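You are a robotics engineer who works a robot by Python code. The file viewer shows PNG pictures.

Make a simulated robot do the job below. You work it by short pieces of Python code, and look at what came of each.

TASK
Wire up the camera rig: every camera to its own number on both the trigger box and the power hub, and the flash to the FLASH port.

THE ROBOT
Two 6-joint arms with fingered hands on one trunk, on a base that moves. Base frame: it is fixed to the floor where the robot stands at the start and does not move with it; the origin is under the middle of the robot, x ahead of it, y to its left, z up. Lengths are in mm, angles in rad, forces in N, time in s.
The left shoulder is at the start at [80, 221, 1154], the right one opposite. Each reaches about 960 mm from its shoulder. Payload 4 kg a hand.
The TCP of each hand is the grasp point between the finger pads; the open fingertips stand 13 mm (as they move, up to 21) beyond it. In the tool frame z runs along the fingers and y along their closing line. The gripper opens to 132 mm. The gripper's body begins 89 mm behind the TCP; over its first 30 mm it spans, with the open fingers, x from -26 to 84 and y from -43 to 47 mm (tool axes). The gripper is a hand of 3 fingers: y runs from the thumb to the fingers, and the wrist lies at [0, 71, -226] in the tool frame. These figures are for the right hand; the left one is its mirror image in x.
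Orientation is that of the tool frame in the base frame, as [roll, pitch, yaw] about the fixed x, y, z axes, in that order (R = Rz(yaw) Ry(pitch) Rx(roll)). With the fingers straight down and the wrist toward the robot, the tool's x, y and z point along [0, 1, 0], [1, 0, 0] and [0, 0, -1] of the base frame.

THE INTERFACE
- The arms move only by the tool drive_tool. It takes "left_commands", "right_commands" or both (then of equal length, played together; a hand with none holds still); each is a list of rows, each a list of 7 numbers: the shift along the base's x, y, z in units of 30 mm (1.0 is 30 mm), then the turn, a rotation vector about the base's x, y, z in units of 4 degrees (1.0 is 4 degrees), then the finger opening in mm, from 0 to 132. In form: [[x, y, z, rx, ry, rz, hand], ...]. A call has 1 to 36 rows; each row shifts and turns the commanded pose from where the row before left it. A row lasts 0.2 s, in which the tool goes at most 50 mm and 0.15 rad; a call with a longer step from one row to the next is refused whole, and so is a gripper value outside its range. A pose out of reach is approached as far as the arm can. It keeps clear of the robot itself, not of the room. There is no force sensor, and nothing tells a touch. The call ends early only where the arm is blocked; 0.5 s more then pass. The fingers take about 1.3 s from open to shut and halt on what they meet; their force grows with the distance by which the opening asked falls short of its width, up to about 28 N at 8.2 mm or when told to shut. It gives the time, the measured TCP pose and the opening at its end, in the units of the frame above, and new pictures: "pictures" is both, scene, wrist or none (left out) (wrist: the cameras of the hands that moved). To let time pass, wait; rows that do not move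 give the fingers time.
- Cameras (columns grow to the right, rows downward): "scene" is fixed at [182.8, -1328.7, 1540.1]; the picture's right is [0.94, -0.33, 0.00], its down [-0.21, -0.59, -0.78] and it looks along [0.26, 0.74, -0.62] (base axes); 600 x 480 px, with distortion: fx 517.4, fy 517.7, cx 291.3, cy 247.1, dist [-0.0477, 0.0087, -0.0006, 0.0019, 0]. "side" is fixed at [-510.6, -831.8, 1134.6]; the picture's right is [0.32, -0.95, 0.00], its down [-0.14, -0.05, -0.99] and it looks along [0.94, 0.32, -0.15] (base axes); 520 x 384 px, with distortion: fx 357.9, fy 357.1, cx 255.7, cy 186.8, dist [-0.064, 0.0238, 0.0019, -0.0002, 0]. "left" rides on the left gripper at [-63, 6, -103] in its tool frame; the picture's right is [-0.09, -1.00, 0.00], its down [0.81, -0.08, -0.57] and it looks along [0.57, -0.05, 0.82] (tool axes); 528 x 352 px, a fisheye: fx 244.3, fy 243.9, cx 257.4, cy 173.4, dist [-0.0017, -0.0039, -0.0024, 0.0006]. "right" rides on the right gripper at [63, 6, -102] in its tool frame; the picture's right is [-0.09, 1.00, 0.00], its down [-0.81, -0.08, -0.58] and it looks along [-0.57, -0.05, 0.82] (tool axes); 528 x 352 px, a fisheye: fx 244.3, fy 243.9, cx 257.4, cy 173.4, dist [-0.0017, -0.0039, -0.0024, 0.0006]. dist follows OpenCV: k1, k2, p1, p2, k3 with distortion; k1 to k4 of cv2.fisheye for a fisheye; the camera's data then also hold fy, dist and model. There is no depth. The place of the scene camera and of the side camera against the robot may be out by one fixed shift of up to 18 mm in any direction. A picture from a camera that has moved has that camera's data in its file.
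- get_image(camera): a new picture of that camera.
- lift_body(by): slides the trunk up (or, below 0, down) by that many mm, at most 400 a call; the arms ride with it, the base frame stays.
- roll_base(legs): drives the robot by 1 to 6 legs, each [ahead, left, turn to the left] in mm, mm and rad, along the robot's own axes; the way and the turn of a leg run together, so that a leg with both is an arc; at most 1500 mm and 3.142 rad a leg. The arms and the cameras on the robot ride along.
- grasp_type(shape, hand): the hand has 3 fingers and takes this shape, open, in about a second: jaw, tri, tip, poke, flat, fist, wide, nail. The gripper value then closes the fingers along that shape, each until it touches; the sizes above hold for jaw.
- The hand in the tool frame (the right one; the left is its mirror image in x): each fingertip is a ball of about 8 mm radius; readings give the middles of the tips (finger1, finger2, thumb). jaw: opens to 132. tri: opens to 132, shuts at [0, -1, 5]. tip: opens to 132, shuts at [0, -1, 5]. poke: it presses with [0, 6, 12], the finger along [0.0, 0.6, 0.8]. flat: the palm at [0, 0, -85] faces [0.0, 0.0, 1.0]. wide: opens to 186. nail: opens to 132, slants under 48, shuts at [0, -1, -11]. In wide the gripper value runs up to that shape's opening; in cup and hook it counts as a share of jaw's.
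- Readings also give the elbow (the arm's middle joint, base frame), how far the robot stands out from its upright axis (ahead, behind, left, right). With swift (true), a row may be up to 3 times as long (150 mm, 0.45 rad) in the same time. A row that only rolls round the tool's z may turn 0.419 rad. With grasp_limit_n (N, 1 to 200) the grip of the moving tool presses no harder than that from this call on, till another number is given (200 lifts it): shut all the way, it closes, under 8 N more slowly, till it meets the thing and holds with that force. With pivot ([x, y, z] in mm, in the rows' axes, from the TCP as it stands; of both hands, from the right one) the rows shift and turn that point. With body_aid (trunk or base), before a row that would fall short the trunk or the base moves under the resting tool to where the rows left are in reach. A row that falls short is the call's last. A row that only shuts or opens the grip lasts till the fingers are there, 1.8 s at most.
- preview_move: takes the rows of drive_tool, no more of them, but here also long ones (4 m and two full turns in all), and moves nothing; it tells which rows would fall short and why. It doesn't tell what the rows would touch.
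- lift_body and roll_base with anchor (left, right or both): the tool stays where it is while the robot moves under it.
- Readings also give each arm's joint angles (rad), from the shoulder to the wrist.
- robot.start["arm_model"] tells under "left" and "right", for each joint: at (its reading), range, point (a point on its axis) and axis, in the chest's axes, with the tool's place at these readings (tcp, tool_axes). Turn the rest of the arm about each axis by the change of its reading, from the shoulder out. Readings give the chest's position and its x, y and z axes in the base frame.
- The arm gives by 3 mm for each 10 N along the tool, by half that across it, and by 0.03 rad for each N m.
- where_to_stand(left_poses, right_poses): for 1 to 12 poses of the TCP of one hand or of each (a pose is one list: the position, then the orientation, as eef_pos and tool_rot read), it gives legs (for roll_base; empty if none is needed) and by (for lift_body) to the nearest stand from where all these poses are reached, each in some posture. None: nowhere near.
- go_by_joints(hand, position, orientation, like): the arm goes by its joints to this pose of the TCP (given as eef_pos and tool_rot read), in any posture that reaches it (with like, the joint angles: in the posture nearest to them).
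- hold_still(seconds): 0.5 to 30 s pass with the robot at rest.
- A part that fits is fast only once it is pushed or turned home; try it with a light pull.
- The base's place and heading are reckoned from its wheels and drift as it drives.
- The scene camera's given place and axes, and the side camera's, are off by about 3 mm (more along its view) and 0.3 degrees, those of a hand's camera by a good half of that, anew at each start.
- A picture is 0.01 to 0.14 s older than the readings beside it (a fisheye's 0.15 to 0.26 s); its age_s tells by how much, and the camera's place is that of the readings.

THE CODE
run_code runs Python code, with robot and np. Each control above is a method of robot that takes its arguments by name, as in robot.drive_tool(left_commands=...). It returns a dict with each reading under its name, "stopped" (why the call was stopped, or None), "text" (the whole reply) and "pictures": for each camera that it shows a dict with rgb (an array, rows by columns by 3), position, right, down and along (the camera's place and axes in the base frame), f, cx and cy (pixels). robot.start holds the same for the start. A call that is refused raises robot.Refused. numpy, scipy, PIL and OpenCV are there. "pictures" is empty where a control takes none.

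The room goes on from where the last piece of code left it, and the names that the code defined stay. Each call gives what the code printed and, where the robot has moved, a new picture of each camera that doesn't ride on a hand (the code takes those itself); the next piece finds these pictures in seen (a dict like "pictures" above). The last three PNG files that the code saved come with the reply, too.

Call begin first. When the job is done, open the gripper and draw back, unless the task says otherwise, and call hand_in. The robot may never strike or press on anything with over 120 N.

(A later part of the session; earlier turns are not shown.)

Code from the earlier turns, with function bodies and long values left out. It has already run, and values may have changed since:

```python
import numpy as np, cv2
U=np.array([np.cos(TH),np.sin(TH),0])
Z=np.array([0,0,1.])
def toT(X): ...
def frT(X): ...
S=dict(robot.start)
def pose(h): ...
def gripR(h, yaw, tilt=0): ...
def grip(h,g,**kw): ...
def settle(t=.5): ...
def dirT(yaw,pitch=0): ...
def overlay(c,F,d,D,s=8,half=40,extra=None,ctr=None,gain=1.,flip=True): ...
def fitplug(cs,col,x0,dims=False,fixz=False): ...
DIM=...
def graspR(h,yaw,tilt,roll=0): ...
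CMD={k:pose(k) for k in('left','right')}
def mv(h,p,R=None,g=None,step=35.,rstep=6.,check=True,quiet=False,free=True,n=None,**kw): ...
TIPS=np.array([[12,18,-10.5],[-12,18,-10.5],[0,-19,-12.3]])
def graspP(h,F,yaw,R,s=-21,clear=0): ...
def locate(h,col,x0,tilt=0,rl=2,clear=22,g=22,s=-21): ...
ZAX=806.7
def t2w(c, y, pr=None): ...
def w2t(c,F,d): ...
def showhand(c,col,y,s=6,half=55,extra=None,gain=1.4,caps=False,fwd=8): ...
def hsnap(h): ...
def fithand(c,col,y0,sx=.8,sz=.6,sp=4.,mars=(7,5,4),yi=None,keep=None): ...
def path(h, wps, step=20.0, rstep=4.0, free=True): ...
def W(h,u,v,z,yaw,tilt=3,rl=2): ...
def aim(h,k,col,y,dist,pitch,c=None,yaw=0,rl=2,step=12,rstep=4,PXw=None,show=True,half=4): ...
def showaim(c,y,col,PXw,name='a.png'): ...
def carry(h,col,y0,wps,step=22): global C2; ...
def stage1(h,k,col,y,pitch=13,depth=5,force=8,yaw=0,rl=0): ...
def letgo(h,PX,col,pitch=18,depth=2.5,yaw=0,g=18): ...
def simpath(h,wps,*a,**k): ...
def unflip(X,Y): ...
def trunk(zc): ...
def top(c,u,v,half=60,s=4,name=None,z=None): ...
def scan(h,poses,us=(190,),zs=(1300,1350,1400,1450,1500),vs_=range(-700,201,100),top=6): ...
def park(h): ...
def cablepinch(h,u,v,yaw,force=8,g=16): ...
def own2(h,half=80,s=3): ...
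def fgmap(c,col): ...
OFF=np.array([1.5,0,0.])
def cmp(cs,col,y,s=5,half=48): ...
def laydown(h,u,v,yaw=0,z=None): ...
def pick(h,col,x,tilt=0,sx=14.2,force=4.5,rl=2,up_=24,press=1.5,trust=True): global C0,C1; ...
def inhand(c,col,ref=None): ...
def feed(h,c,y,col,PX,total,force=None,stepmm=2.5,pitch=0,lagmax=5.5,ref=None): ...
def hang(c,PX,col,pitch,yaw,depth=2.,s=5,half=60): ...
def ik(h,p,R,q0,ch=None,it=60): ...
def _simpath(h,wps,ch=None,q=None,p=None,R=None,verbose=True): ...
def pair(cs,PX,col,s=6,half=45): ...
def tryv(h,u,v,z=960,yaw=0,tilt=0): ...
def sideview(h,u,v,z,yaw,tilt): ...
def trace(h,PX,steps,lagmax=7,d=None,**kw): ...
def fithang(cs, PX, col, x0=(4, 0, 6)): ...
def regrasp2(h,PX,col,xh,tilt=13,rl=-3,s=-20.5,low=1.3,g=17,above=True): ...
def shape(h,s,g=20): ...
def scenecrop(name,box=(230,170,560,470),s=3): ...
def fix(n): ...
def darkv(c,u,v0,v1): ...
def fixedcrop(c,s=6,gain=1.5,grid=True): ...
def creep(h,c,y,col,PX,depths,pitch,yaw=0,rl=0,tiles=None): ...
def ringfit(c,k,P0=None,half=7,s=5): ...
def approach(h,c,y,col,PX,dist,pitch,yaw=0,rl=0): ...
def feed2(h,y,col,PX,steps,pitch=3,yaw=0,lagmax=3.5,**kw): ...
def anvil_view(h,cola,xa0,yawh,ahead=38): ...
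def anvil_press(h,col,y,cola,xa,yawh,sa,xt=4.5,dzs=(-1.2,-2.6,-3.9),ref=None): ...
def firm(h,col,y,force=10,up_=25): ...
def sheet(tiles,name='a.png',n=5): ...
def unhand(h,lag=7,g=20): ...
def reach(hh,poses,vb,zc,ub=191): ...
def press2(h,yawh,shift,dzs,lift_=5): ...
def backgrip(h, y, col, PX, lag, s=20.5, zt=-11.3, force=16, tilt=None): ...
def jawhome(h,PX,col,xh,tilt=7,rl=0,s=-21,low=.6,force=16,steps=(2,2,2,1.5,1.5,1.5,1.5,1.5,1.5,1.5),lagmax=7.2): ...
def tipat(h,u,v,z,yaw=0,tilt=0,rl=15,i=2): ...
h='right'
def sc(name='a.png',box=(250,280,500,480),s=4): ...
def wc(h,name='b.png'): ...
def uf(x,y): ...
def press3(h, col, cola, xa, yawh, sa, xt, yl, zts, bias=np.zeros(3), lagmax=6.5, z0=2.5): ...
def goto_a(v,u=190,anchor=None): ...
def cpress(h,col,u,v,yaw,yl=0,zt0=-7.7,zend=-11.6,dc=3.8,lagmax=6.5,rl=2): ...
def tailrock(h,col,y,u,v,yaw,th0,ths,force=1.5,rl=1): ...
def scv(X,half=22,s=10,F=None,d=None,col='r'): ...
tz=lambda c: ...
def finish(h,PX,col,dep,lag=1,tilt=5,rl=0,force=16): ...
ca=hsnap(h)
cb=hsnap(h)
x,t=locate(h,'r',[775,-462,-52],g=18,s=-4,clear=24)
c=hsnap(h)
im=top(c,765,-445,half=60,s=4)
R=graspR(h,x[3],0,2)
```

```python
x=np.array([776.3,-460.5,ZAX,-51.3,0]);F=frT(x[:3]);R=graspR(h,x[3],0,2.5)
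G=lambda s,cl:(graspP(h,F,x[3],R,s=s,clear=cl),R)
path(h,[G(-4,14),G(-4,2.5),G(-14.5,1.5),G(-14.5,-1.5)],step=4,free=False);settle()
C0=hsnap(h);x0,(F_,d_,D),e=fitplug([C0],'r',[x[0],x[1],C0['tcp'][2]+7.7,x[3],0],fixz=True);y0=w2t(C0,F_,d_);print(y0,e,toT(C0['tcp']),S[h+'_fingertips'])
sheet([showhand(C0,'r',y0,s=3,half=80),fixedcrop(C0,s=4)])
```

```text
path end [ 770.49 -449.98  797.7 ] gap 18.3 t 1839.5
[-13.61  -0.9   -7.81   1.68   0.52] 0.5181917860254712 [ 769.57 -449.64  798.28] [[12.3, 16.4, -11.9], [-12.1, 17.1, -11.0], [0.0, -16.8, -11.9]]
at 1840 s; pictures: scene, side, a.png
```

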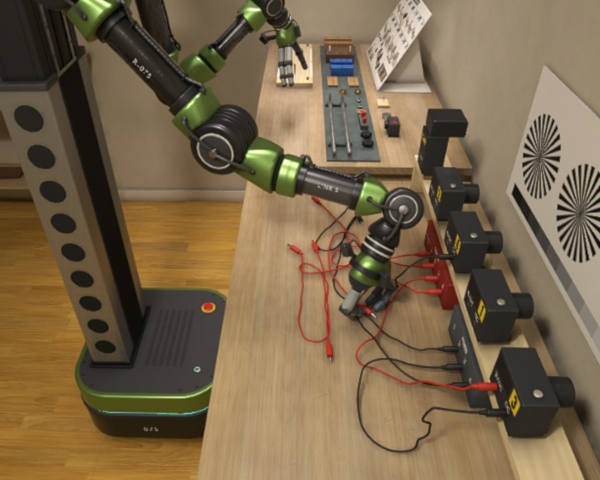

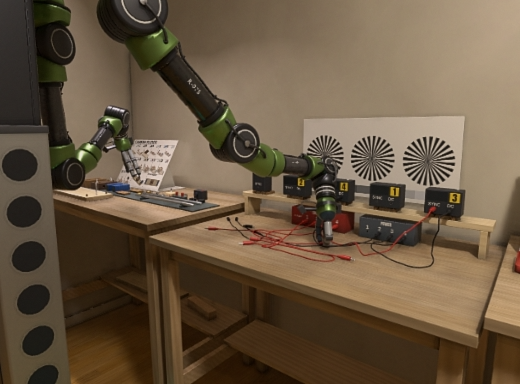

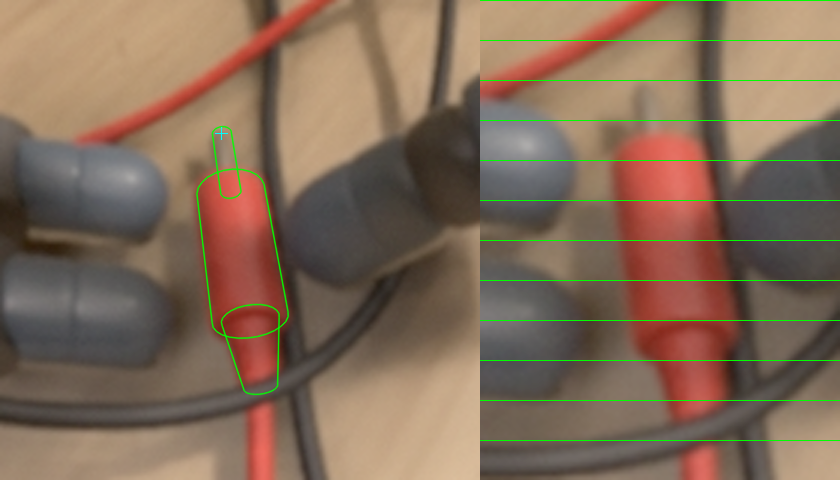

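```python
grip(h,0,grasp_limit_n=4.5)
if S[h+'_finger_gap']>12: grip(h,0)
p,R=CMD[h];mv(h,p+Z*12,R,step=5,quiet=True);settle();C1=hsnap(h);print(S[h+'_finger_gap'],S[h+'_fingertips'])
sheet([showhand(C1,'r',y0,s=3,half=80),fixedcrop(C1,s=4)]);c=wc(h)
```

```text
6.9 [[11.8, 9.8, -11.6], [-12.9, 11.7, -10.6], [-0.6, -12.3, -11.9]]
at 1843 s; pictures: scene, side, a.png, b.png
```

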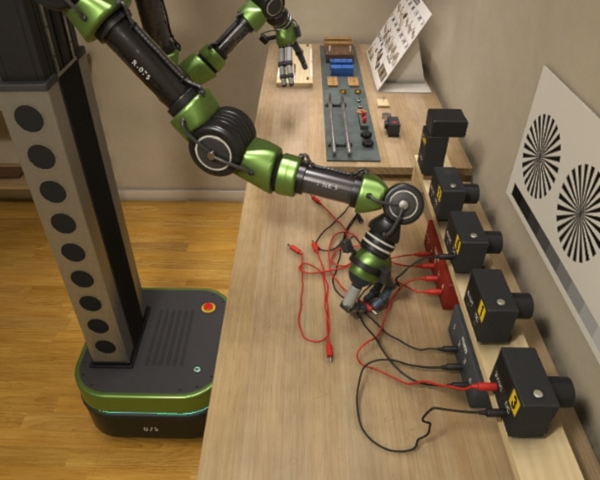

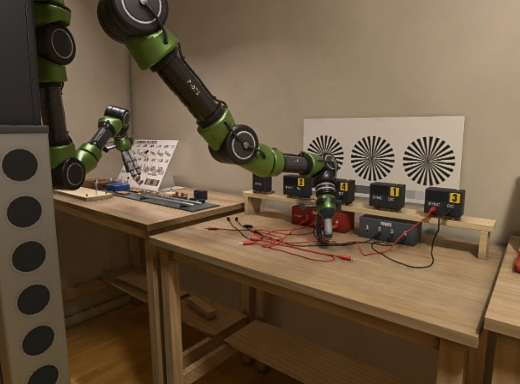

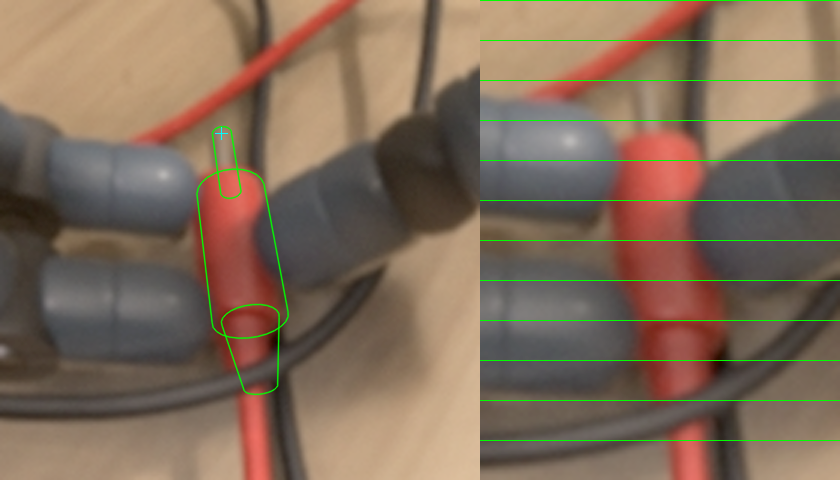

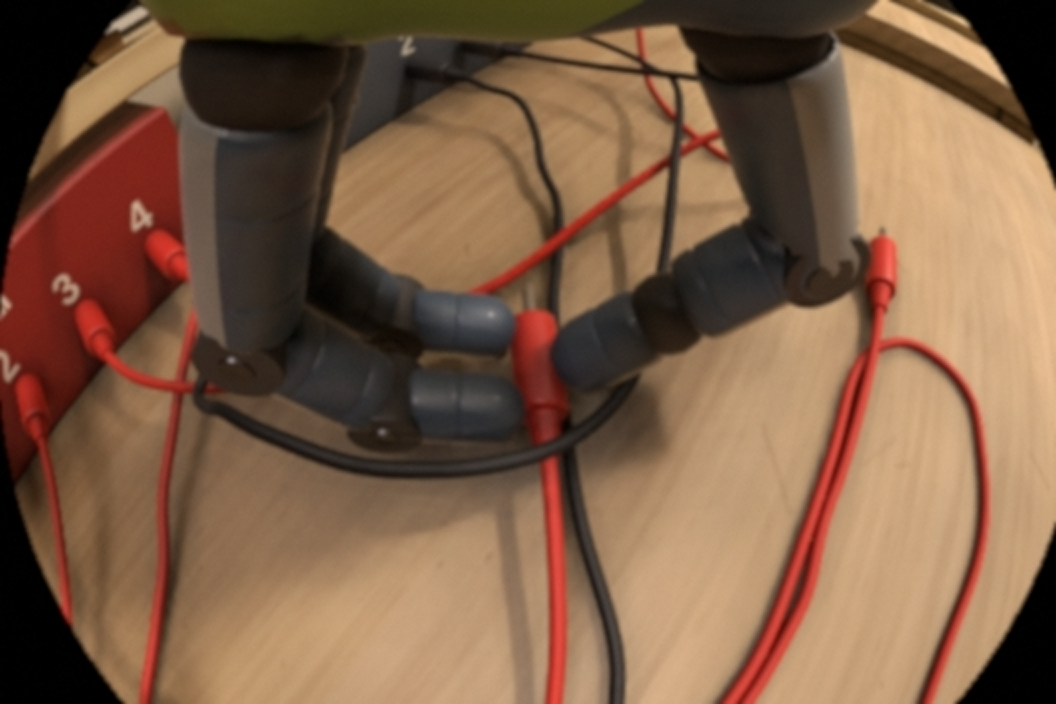

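```python
y=np.array([-13.5,0,-7.6,1,0]);REF=(C1,y)
tiles=[fixedcrop(C1,s=4)]
for w in (W(h,775,-490,822,-50,0,1),W(h,760,-545,835,-35,0,1),W(h,735,-560,838,-10,0,1)):
    path(h,[w],step=7,rstep=3);settle();c=hsnap(h);tiles.append(fixedcrop(c,s=4))
    if S[h+'_finger_gap']<4: break
sheet(tiles);c=wc(h);s_=sc('c.png',box=(270,220,480,420),s=4)
```

```text
path end [ 775.44 -492.14  821.7 ] gap 6.9 t 1844.6
path end [ 759.84 -545.86  837.5 ] gap 6.9 t 1847.4
path end [ 734.63 -562.07  838.3 ] gap 6.9 t 1850.2
at 1851 s; pictures: scene, side, a.png, b.png, c.png
```

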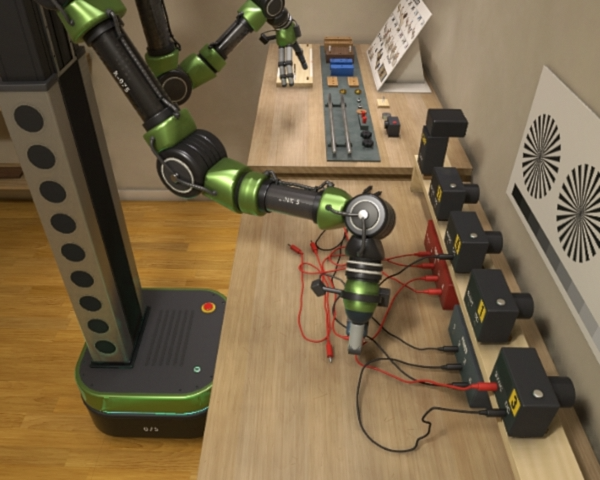

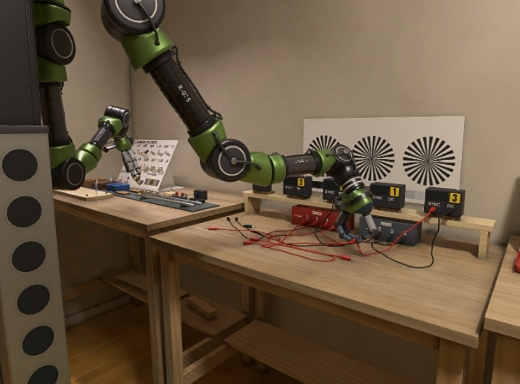

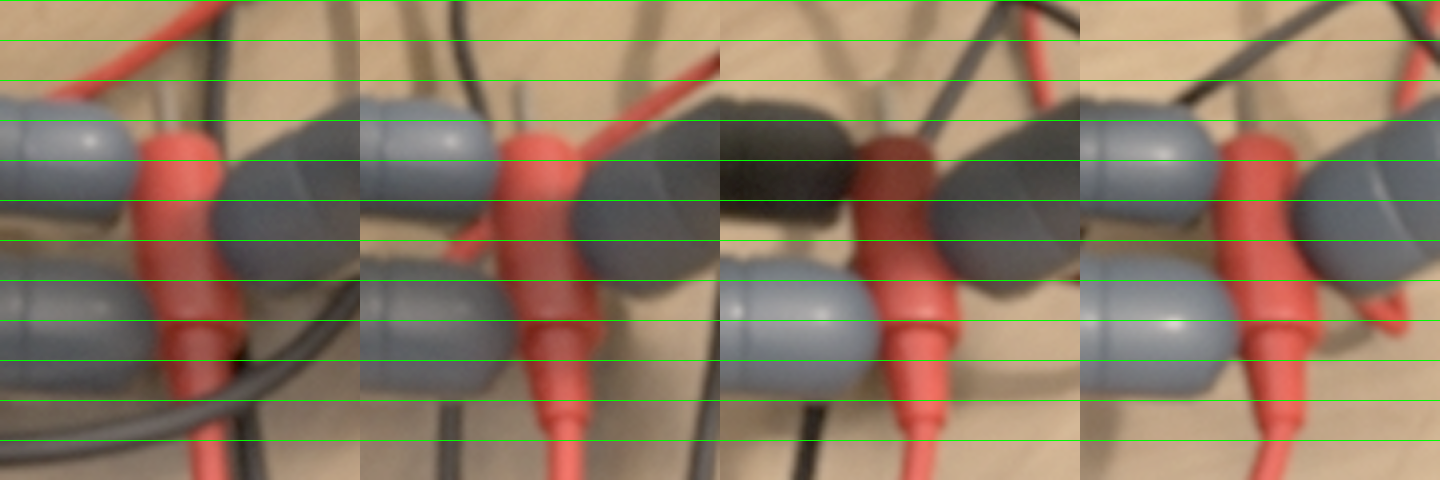

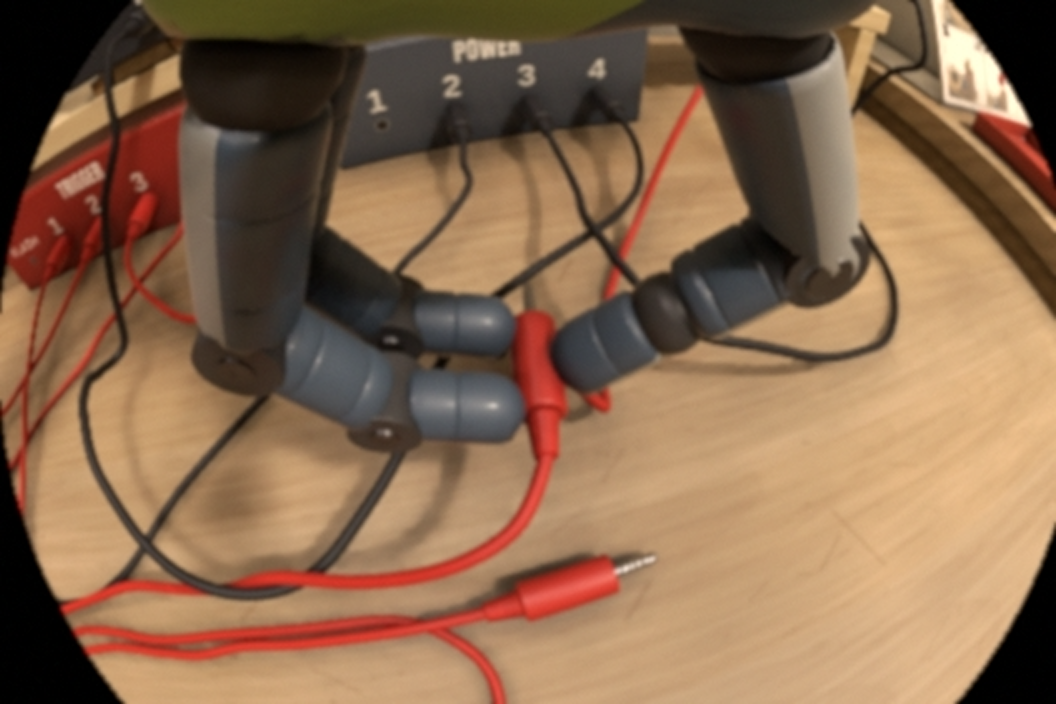

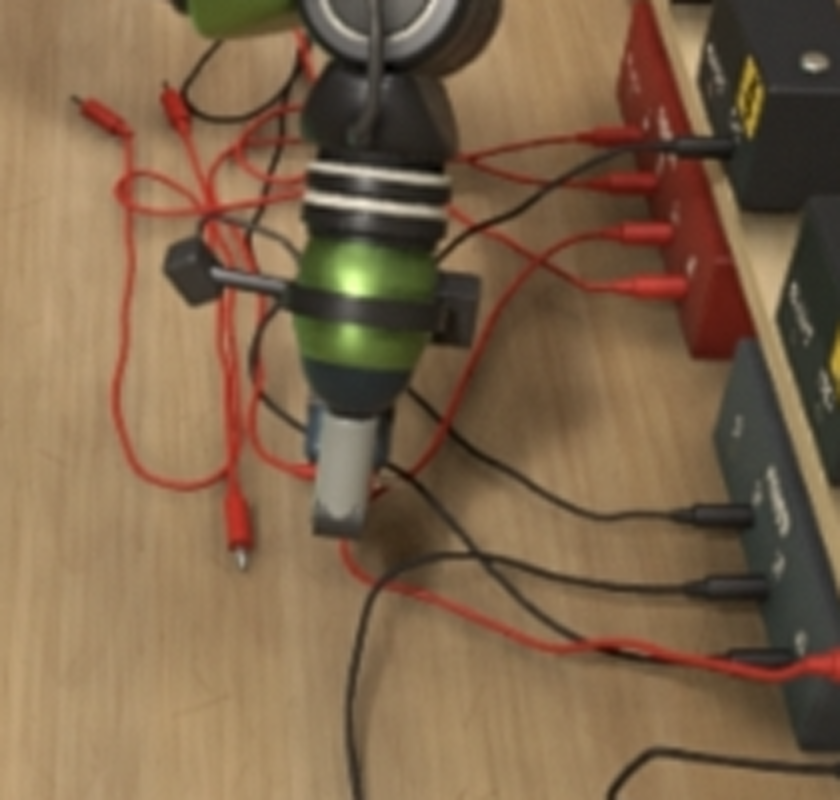

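```python
xa,(Fa,da,D),e=fitplug([c],'r',[692,-566,807.1,-86,0],fixz=True);print(xa,e);t0=overlay(c,Fa,da,D,s=4,half=60)
xa,t,c=anvil_view(h,'r',[xa[0],xa[1],xa[3]],5)
sheet([t0,t,fixedcrop(c,s=4)],'b.png')
tiles=press3(h,'r','r',xa,xa[3]+96,-3.5,3.0,0,(-7.6,-10.2))
sheet(tiles[:1]+tiles[1:][-4:])
```

```text
[ 689.47 -570.36  807.13  -87.64    0.17] 0.2996991880677202
anvil [ 689.89 -569.84  807.12  -89.43   -0.1 ] 0.44 gap 6.9
path end [ 693.04 -565.09  814.1 ] gap 6.7 t 1854.3
  hover err [0.31 0.81 0.4 ]
  cmd -8.8 zt -7.2 7.1
  cmd -10.0 zt -9.0 7.2
  cmd -11.2 zt -8.8 7.3
  cmd -12.4 zt -9.2 7.4
  cmd -13.6 zt -11.6 7.3
at 1861 s; pictures: scene, side, b.png, a.png
```

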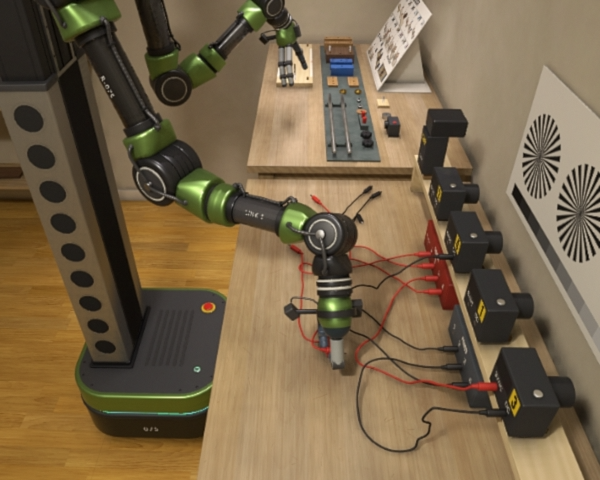

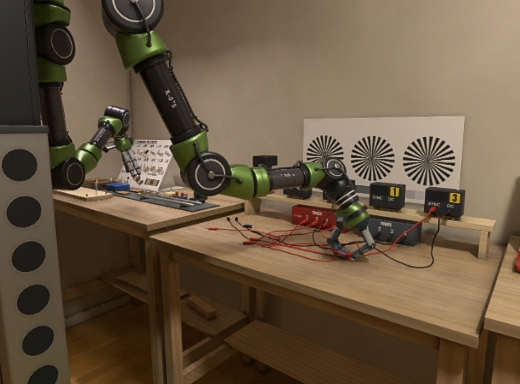

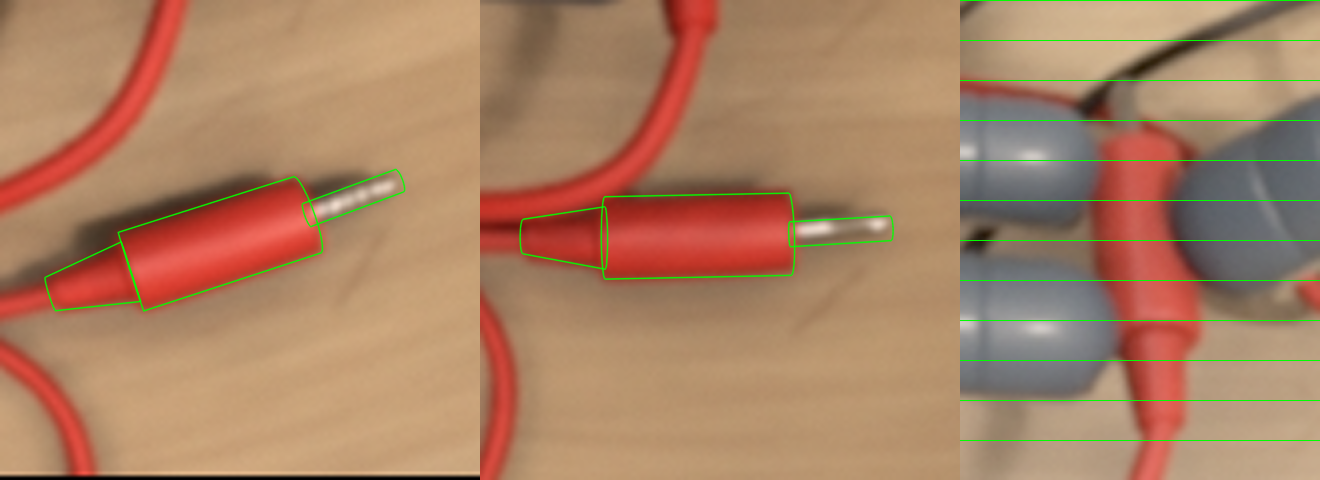

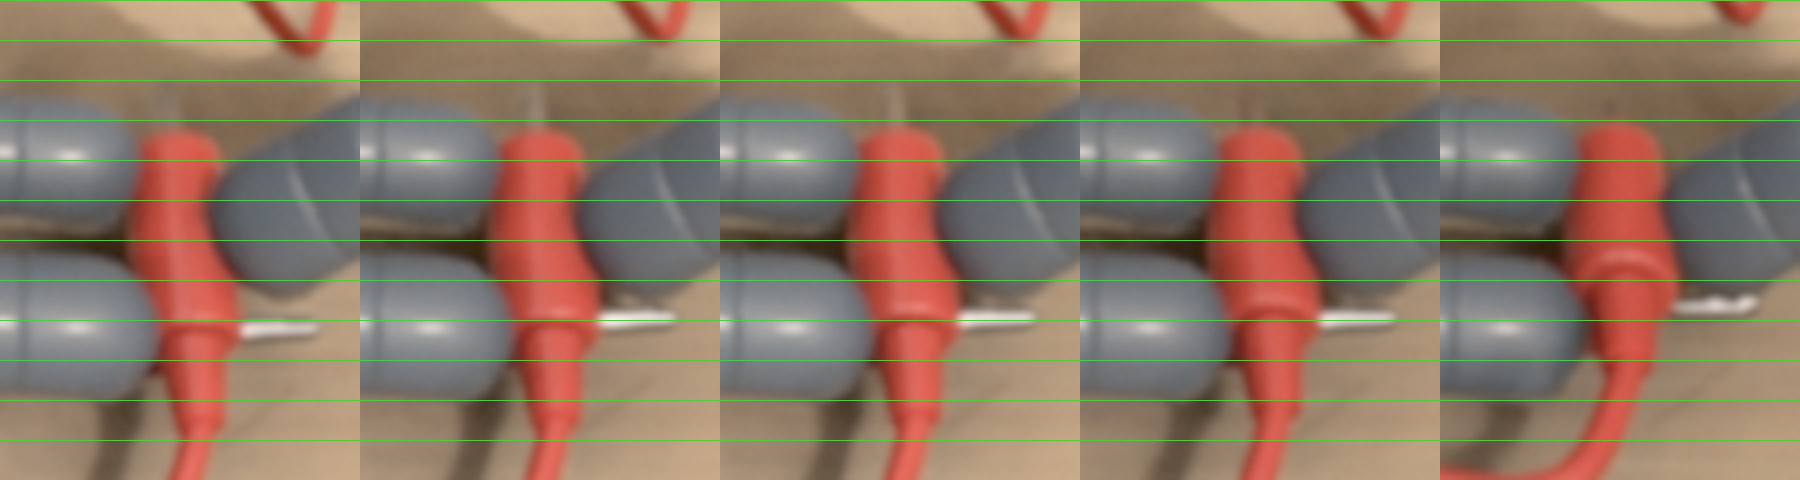

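```python
p0,R0=CMD[h];mv(h,p0+Z*1.5,R0,step=2,free=False,quiet=True);grip(h,0,grasp_limit_n=2.5);mv(h,p0+Z*14,R0,step=4,free=False,quiet=True);settle();c=hsnap(h)
y1,e=fithand(c,'r',[-14,0,-7.5,0,18],sx=.6,sz=1,sp=6);print(y1,e,S[h+'_finger_gap'],S[h+'_fingertips'])
def pinpress(h,col,cola,xa,yawh,sa,xt,yl,zs,z0=2):
    sg=1 if h=='right' else -1
    A_=frT(xa[:3])+dirT(xa[3])*sa;A_[2]=801.3+2*DIM[cola]['rb']+DIM[col]['rp']
    R=graspR(h,yawh,0,1);P=lambda zt:A_-R@np.array([sg*xt,yl,zt])
    p=P(zs[0]);path(h,[(p+Z*9,R),(p+Z*z0,R)],step=6,free=False);settle();c=hsnap(h)
    e=(pose(h)[0]+c['tcp'])/2-p-Z*z0;print('  hover err',toT(e));cor=-e*np.array([.7,.7,.5]);tiles=[fixedcrop(c,s=4)]
    for zt in zs[1:]:
        mv(h,P(zt)+cor,R,step=1.5,free=False,quiet=True,grasp_limit_n=1.5);settle(.5);c=hsnap(h);tiles.append(fixedcrop(c,s=4))
        print('  cmd %.1f zt %.1f'%(zt,c['tcp'][2]-A_[2]),S[h+'_finger_gap'])
    return tiles
t0=showhand(c,'r',y1,s=4,half=60)
tiles=pinpress(h,'r','r',xa,xa[3]+102,-4.5,-21.5,0,(-3.5,-6,-8))
sheet([t0]+tiles)
```

```text
[-12.99  -0.56  -8.14  -5.14  13.3 ] 0.32141887042497824 7.0 [[11.5, 12.1, -9.5], [-11.8, 11.0, -11.5], [0.1, -12.9, -11.5]]
path end [ 668.15 -569.64  813.3 ] gap 7.0 t 1865.7
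  hover err [-0.95  0.02  0.06]
  cmd -6.0 zt -6.4 7.1
  cmd -8.0 zt -7.1 6.9
at 1869 s; pictures: scene, side, a.png
```

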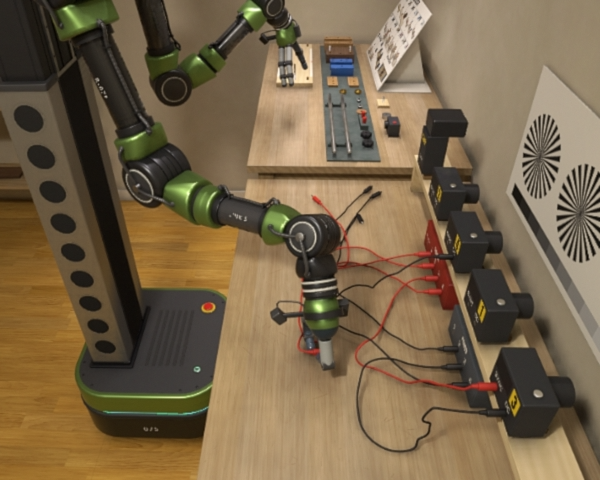

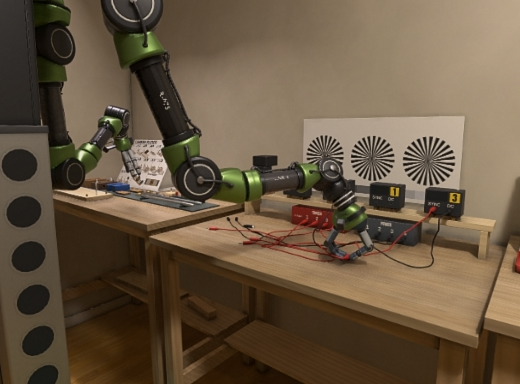

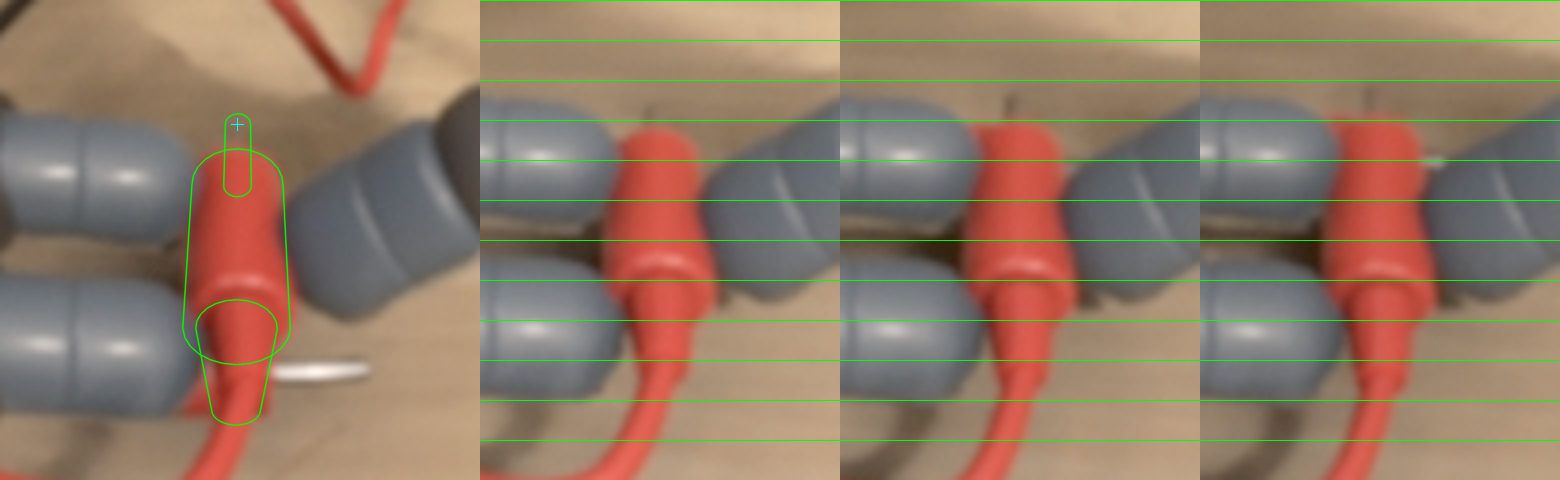

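```python
tiles=[tiles[-1]]
for dz in (1.4,1.3):
    p0,R0=CMD[h];mv(h,p0-Z*dz,R0,step=1.5,free=False,quiet=True);settle(.5);c=hsnap(h);tiles.append(fixedcrop(c,s=4));print(c['tcp'][2]-814.65,pose(h)[0][2]-814.65,CMD[h][0][2]-814.65,S[h+'_finger_gap'])
sheet(tiles)
```

```text
-9.573022785965918 -10.350000000000023 -9.430551910824079 7.1
-10.508227714063878 -11.049999999999955 -10.730551910824033 7.1
at 1871 s; pictures: scene, side, a.png
```

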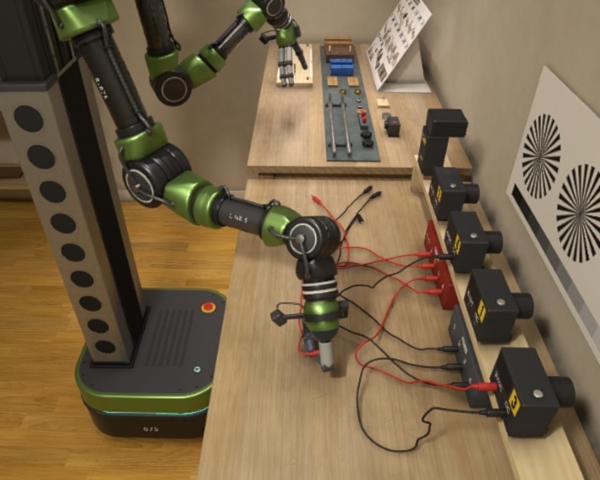

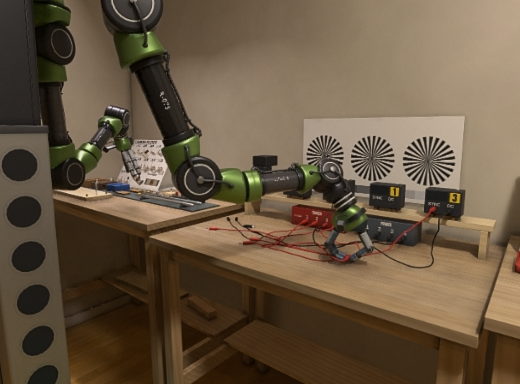

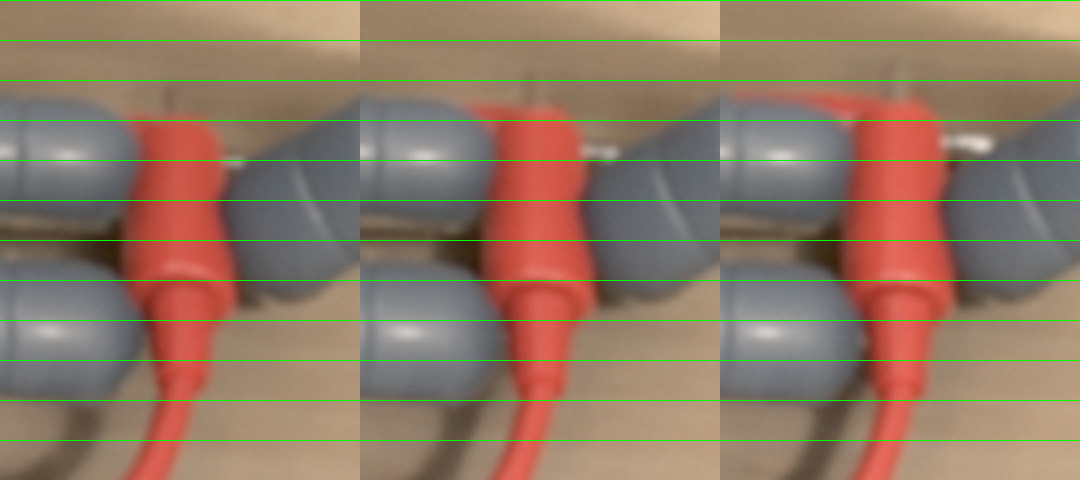

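```python
p0,R0=CMD[h]
grip(h,0,grasp_limit_n=4);grip(h,0,grasp_limit_n=9)
mv(h,p0+Z*25,R0,step=6,quiet=True);mv(h,frT([730,-520,860]),graspR(h,0,0,0),step=10,quiet=True);settle();c=hsnap(h)
y,e=fithand(c,'r',[-15,0,-11.4,0,5],sx=.8,sz=1,sp=5);print(y,e,S[h+'_finger_gap'],S[h+'_fingertips']);F,d=t2w(c,y)
sheet([showhand(c,'r',y,s=4,half=60),fixedcrop(c,s=4),cv2.resize(scv(F-d*10),(480,480))])
```

```text
[-15.99  -0.65  -9.73  -4.99   5.03] 0.18769396054081483 6.5 [[12.0, 11.6, -10.4], [-11.9, 11.2, -10.7], [0.0, -11.4, -11.6]]
at 1876 s; pictures: scene, side, a.png
```

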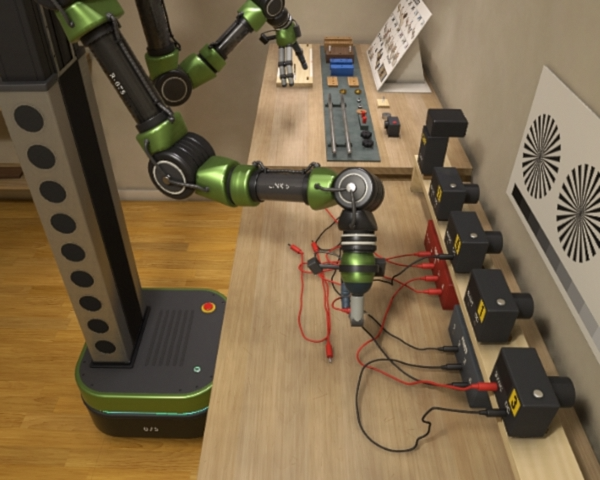

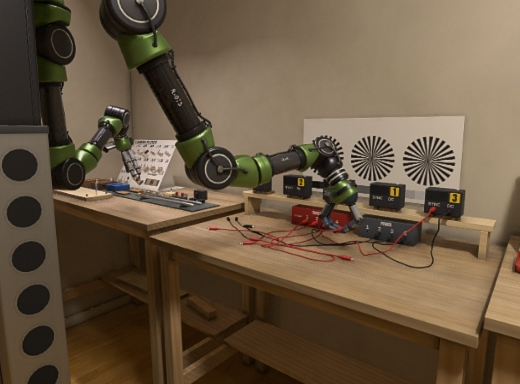

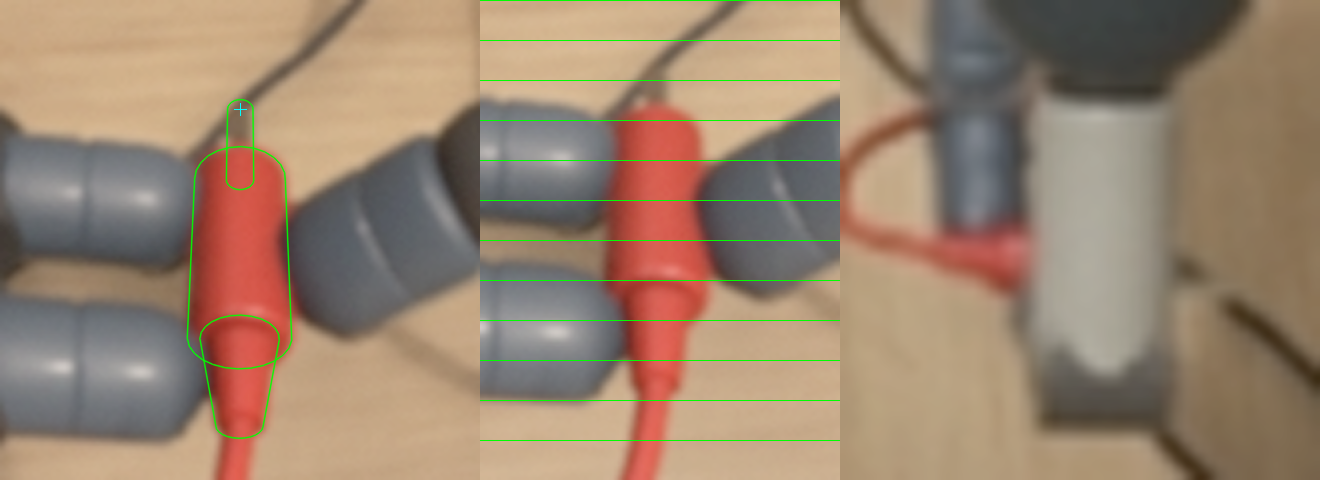

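```python
y=np.array([-15.7,-.65,-10.1,-5,5.]);REF=(c,y)
path(h,[W(h,760,-440,905,3,5,0),W(h,825,-378,922,5,6,0)],step=10);settle();c=hsnap(h)
c,PX=aim(h,'S4','r',y,28,1,rl=0,half=8)
showaim(c,y,'r',PX);s_=sc('b.png',box=(270,200,520,420),s=3)
```

```text
path end [ 825.58 -377.14  923.2 ] gap 6.5 t 1880.8
port S4 [ 921.74 -383.09  928.39] score 0.92 shift [-0.15 -6.39 -0.11]
  tip to port: along 27.5, left -7.4, up 0.9 gap 6.5
at 1883 s; pictures: scene, side, a.png, b.png
```

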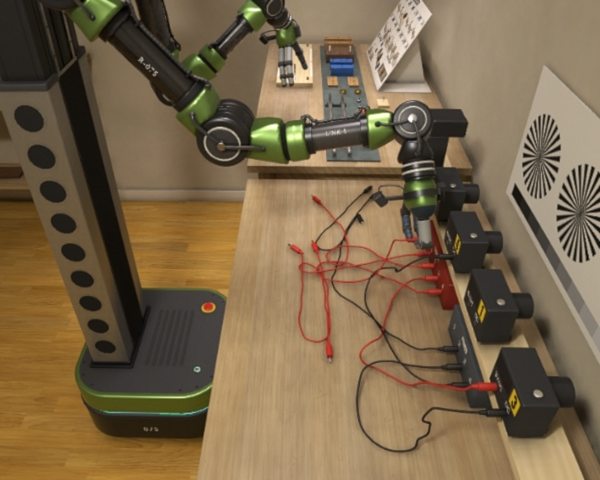

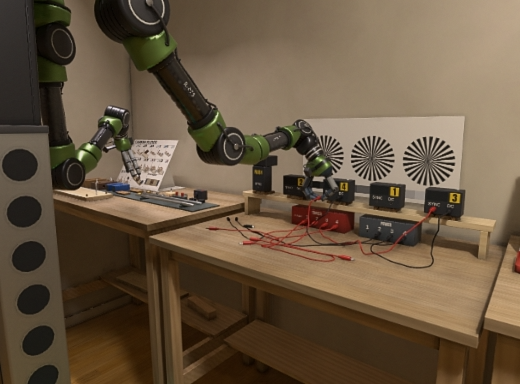

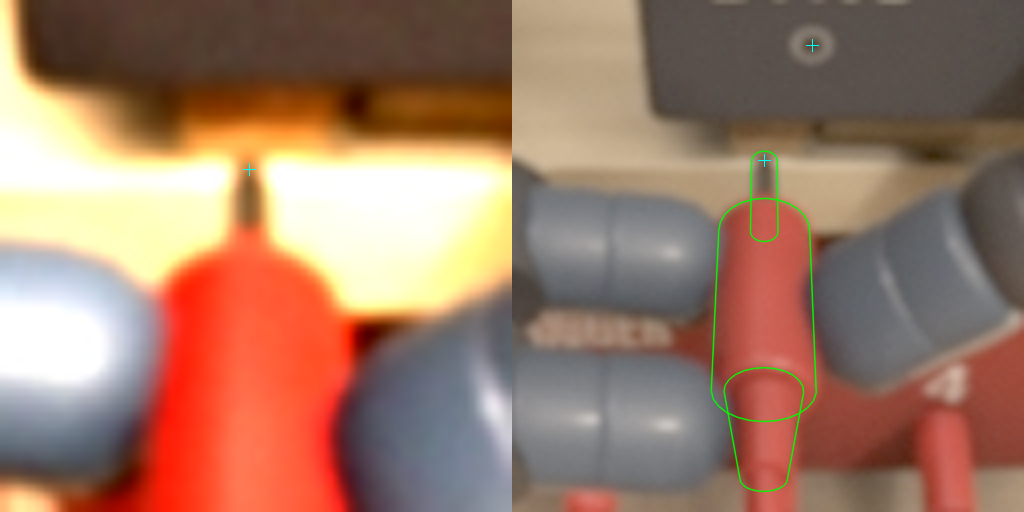

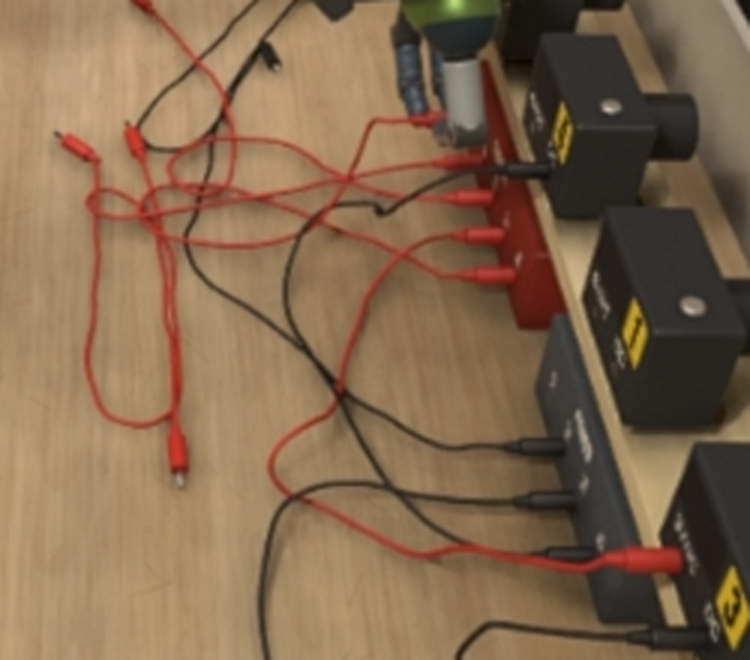

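```python
OFF[1]+=-2.3
c,PX=aim(h,'S4','r',y,16,1,c=c,rl=0,PXw=PX,step=6)
P1_=PX
c,PX=aim(h,'S4','r',y,8,1,c=c,rl=0,PXw=PX,step=4,half=3)
showaim(c,y,'r',PX)
```

```text
port S4 [ 922.7  -383.21  929.07] score 0.87 shift [ 0.9  -0.39  0.57]
  tip to port: along 16.8, left 0.8, up 0.0 gap 6.5
port S4 [ 922.34 -383.46  928.5 ] score 0.89 shift [ 0.  -0.4  0. ]
  tip to port: along 8.2, left -0.7, up 0.0 gap 6.5
at 1886 s; pictures: scene, side, a.png
```

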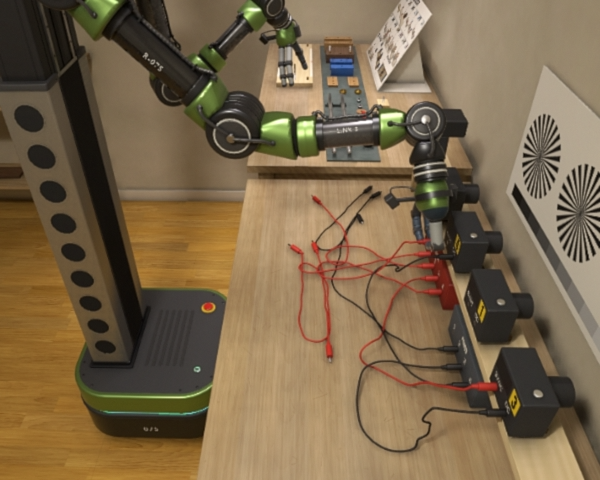

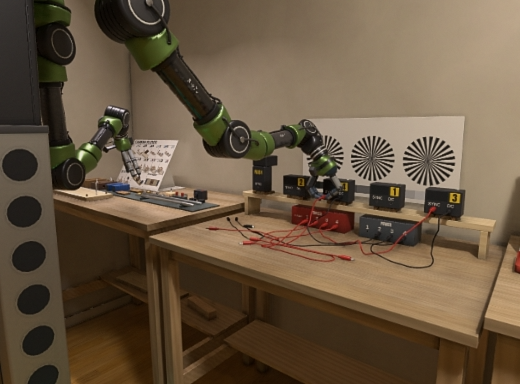

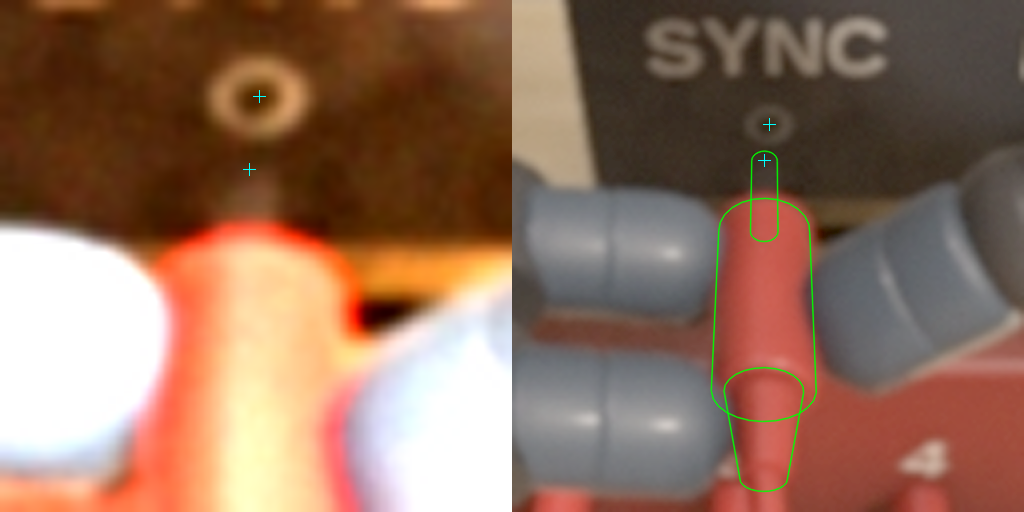

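```python
PX=frT([922.2,-383.3,928.6])
c,t0=approach(h,c,y,'r',PX,2.5,1)
c,tiles=feed2(h,y,'r',PX,[2,2,2,2,2,2],pitch=0,lagmax=2.8)
sheet([t0]+tiles,n=4)
```

```text
tip-port [-1.5 -0.7  0.9] lag [ 1.3  0.5 -0.2] gap 6.5
  tip-port [ 1.5 -0.4  1.6] lag [ 0.3  0.2 -1. ] gap 6.5
  tip-port [ 3.8 -0.9  1.1] lag [ 0.   0.7 -0.4] gap 6.4
  tip-port [ 4.8 -0.7  0.2] lag [1.  0.5 0.5] gap 6.4
  tip-port [ 5.9 -0.  -0.4] lag [ 1.9 -0.1  1.1] gap 7.0
  tip-port [ 8.1 -0.7  0.1] lag [1.7 0.5 0.6] gap 7.0
at 1895 s; pictures: scene, side, a.png
```

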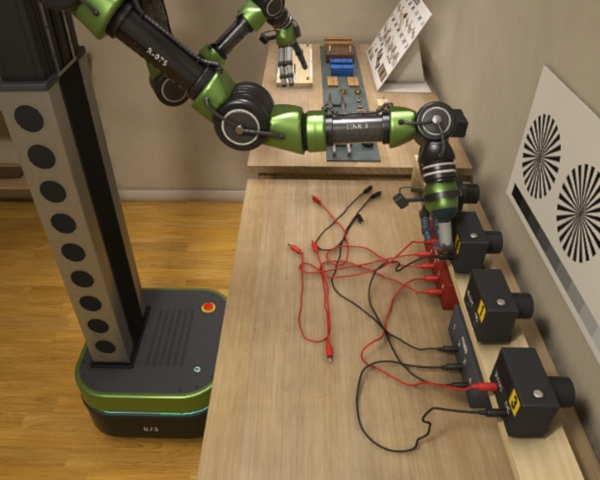

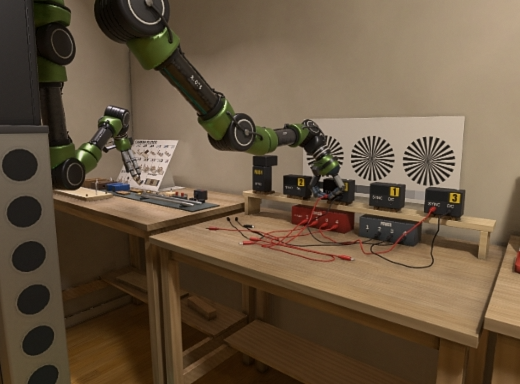

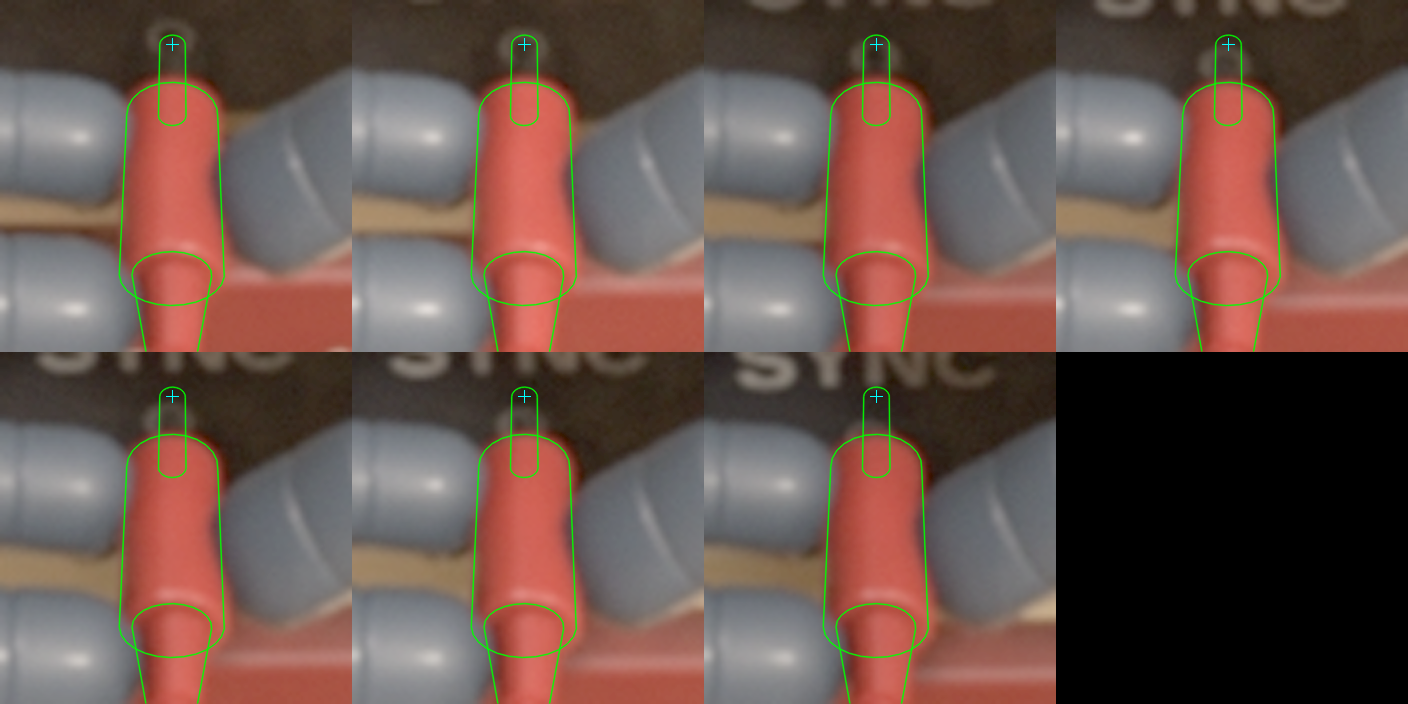

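```python
xh,t=finish(h,PX,'r',8,lag=1.7)
p,R=CMD[h];mv(h,p-U*20+Z*20,graspR(h,0,5,0),quiet=True);settle();c=hsnap(h)
d=dirT(0,4);F=PX-d*6
sheet([t,overlay(c,F,d,DIM['r'],s=5,half=44,gain=1.7,extra=[PX]),scv(PX-U*20)])
```

```text
path end [ 877.83 -383.99  954.2 ] gap 19.8 t 1898.4
hang depth,yaw,pitch,dv,dz [12.15  6.06 30.91  0.31 -0.61] 0.40
at 1904 s; pictures: scene, side, a.png
```

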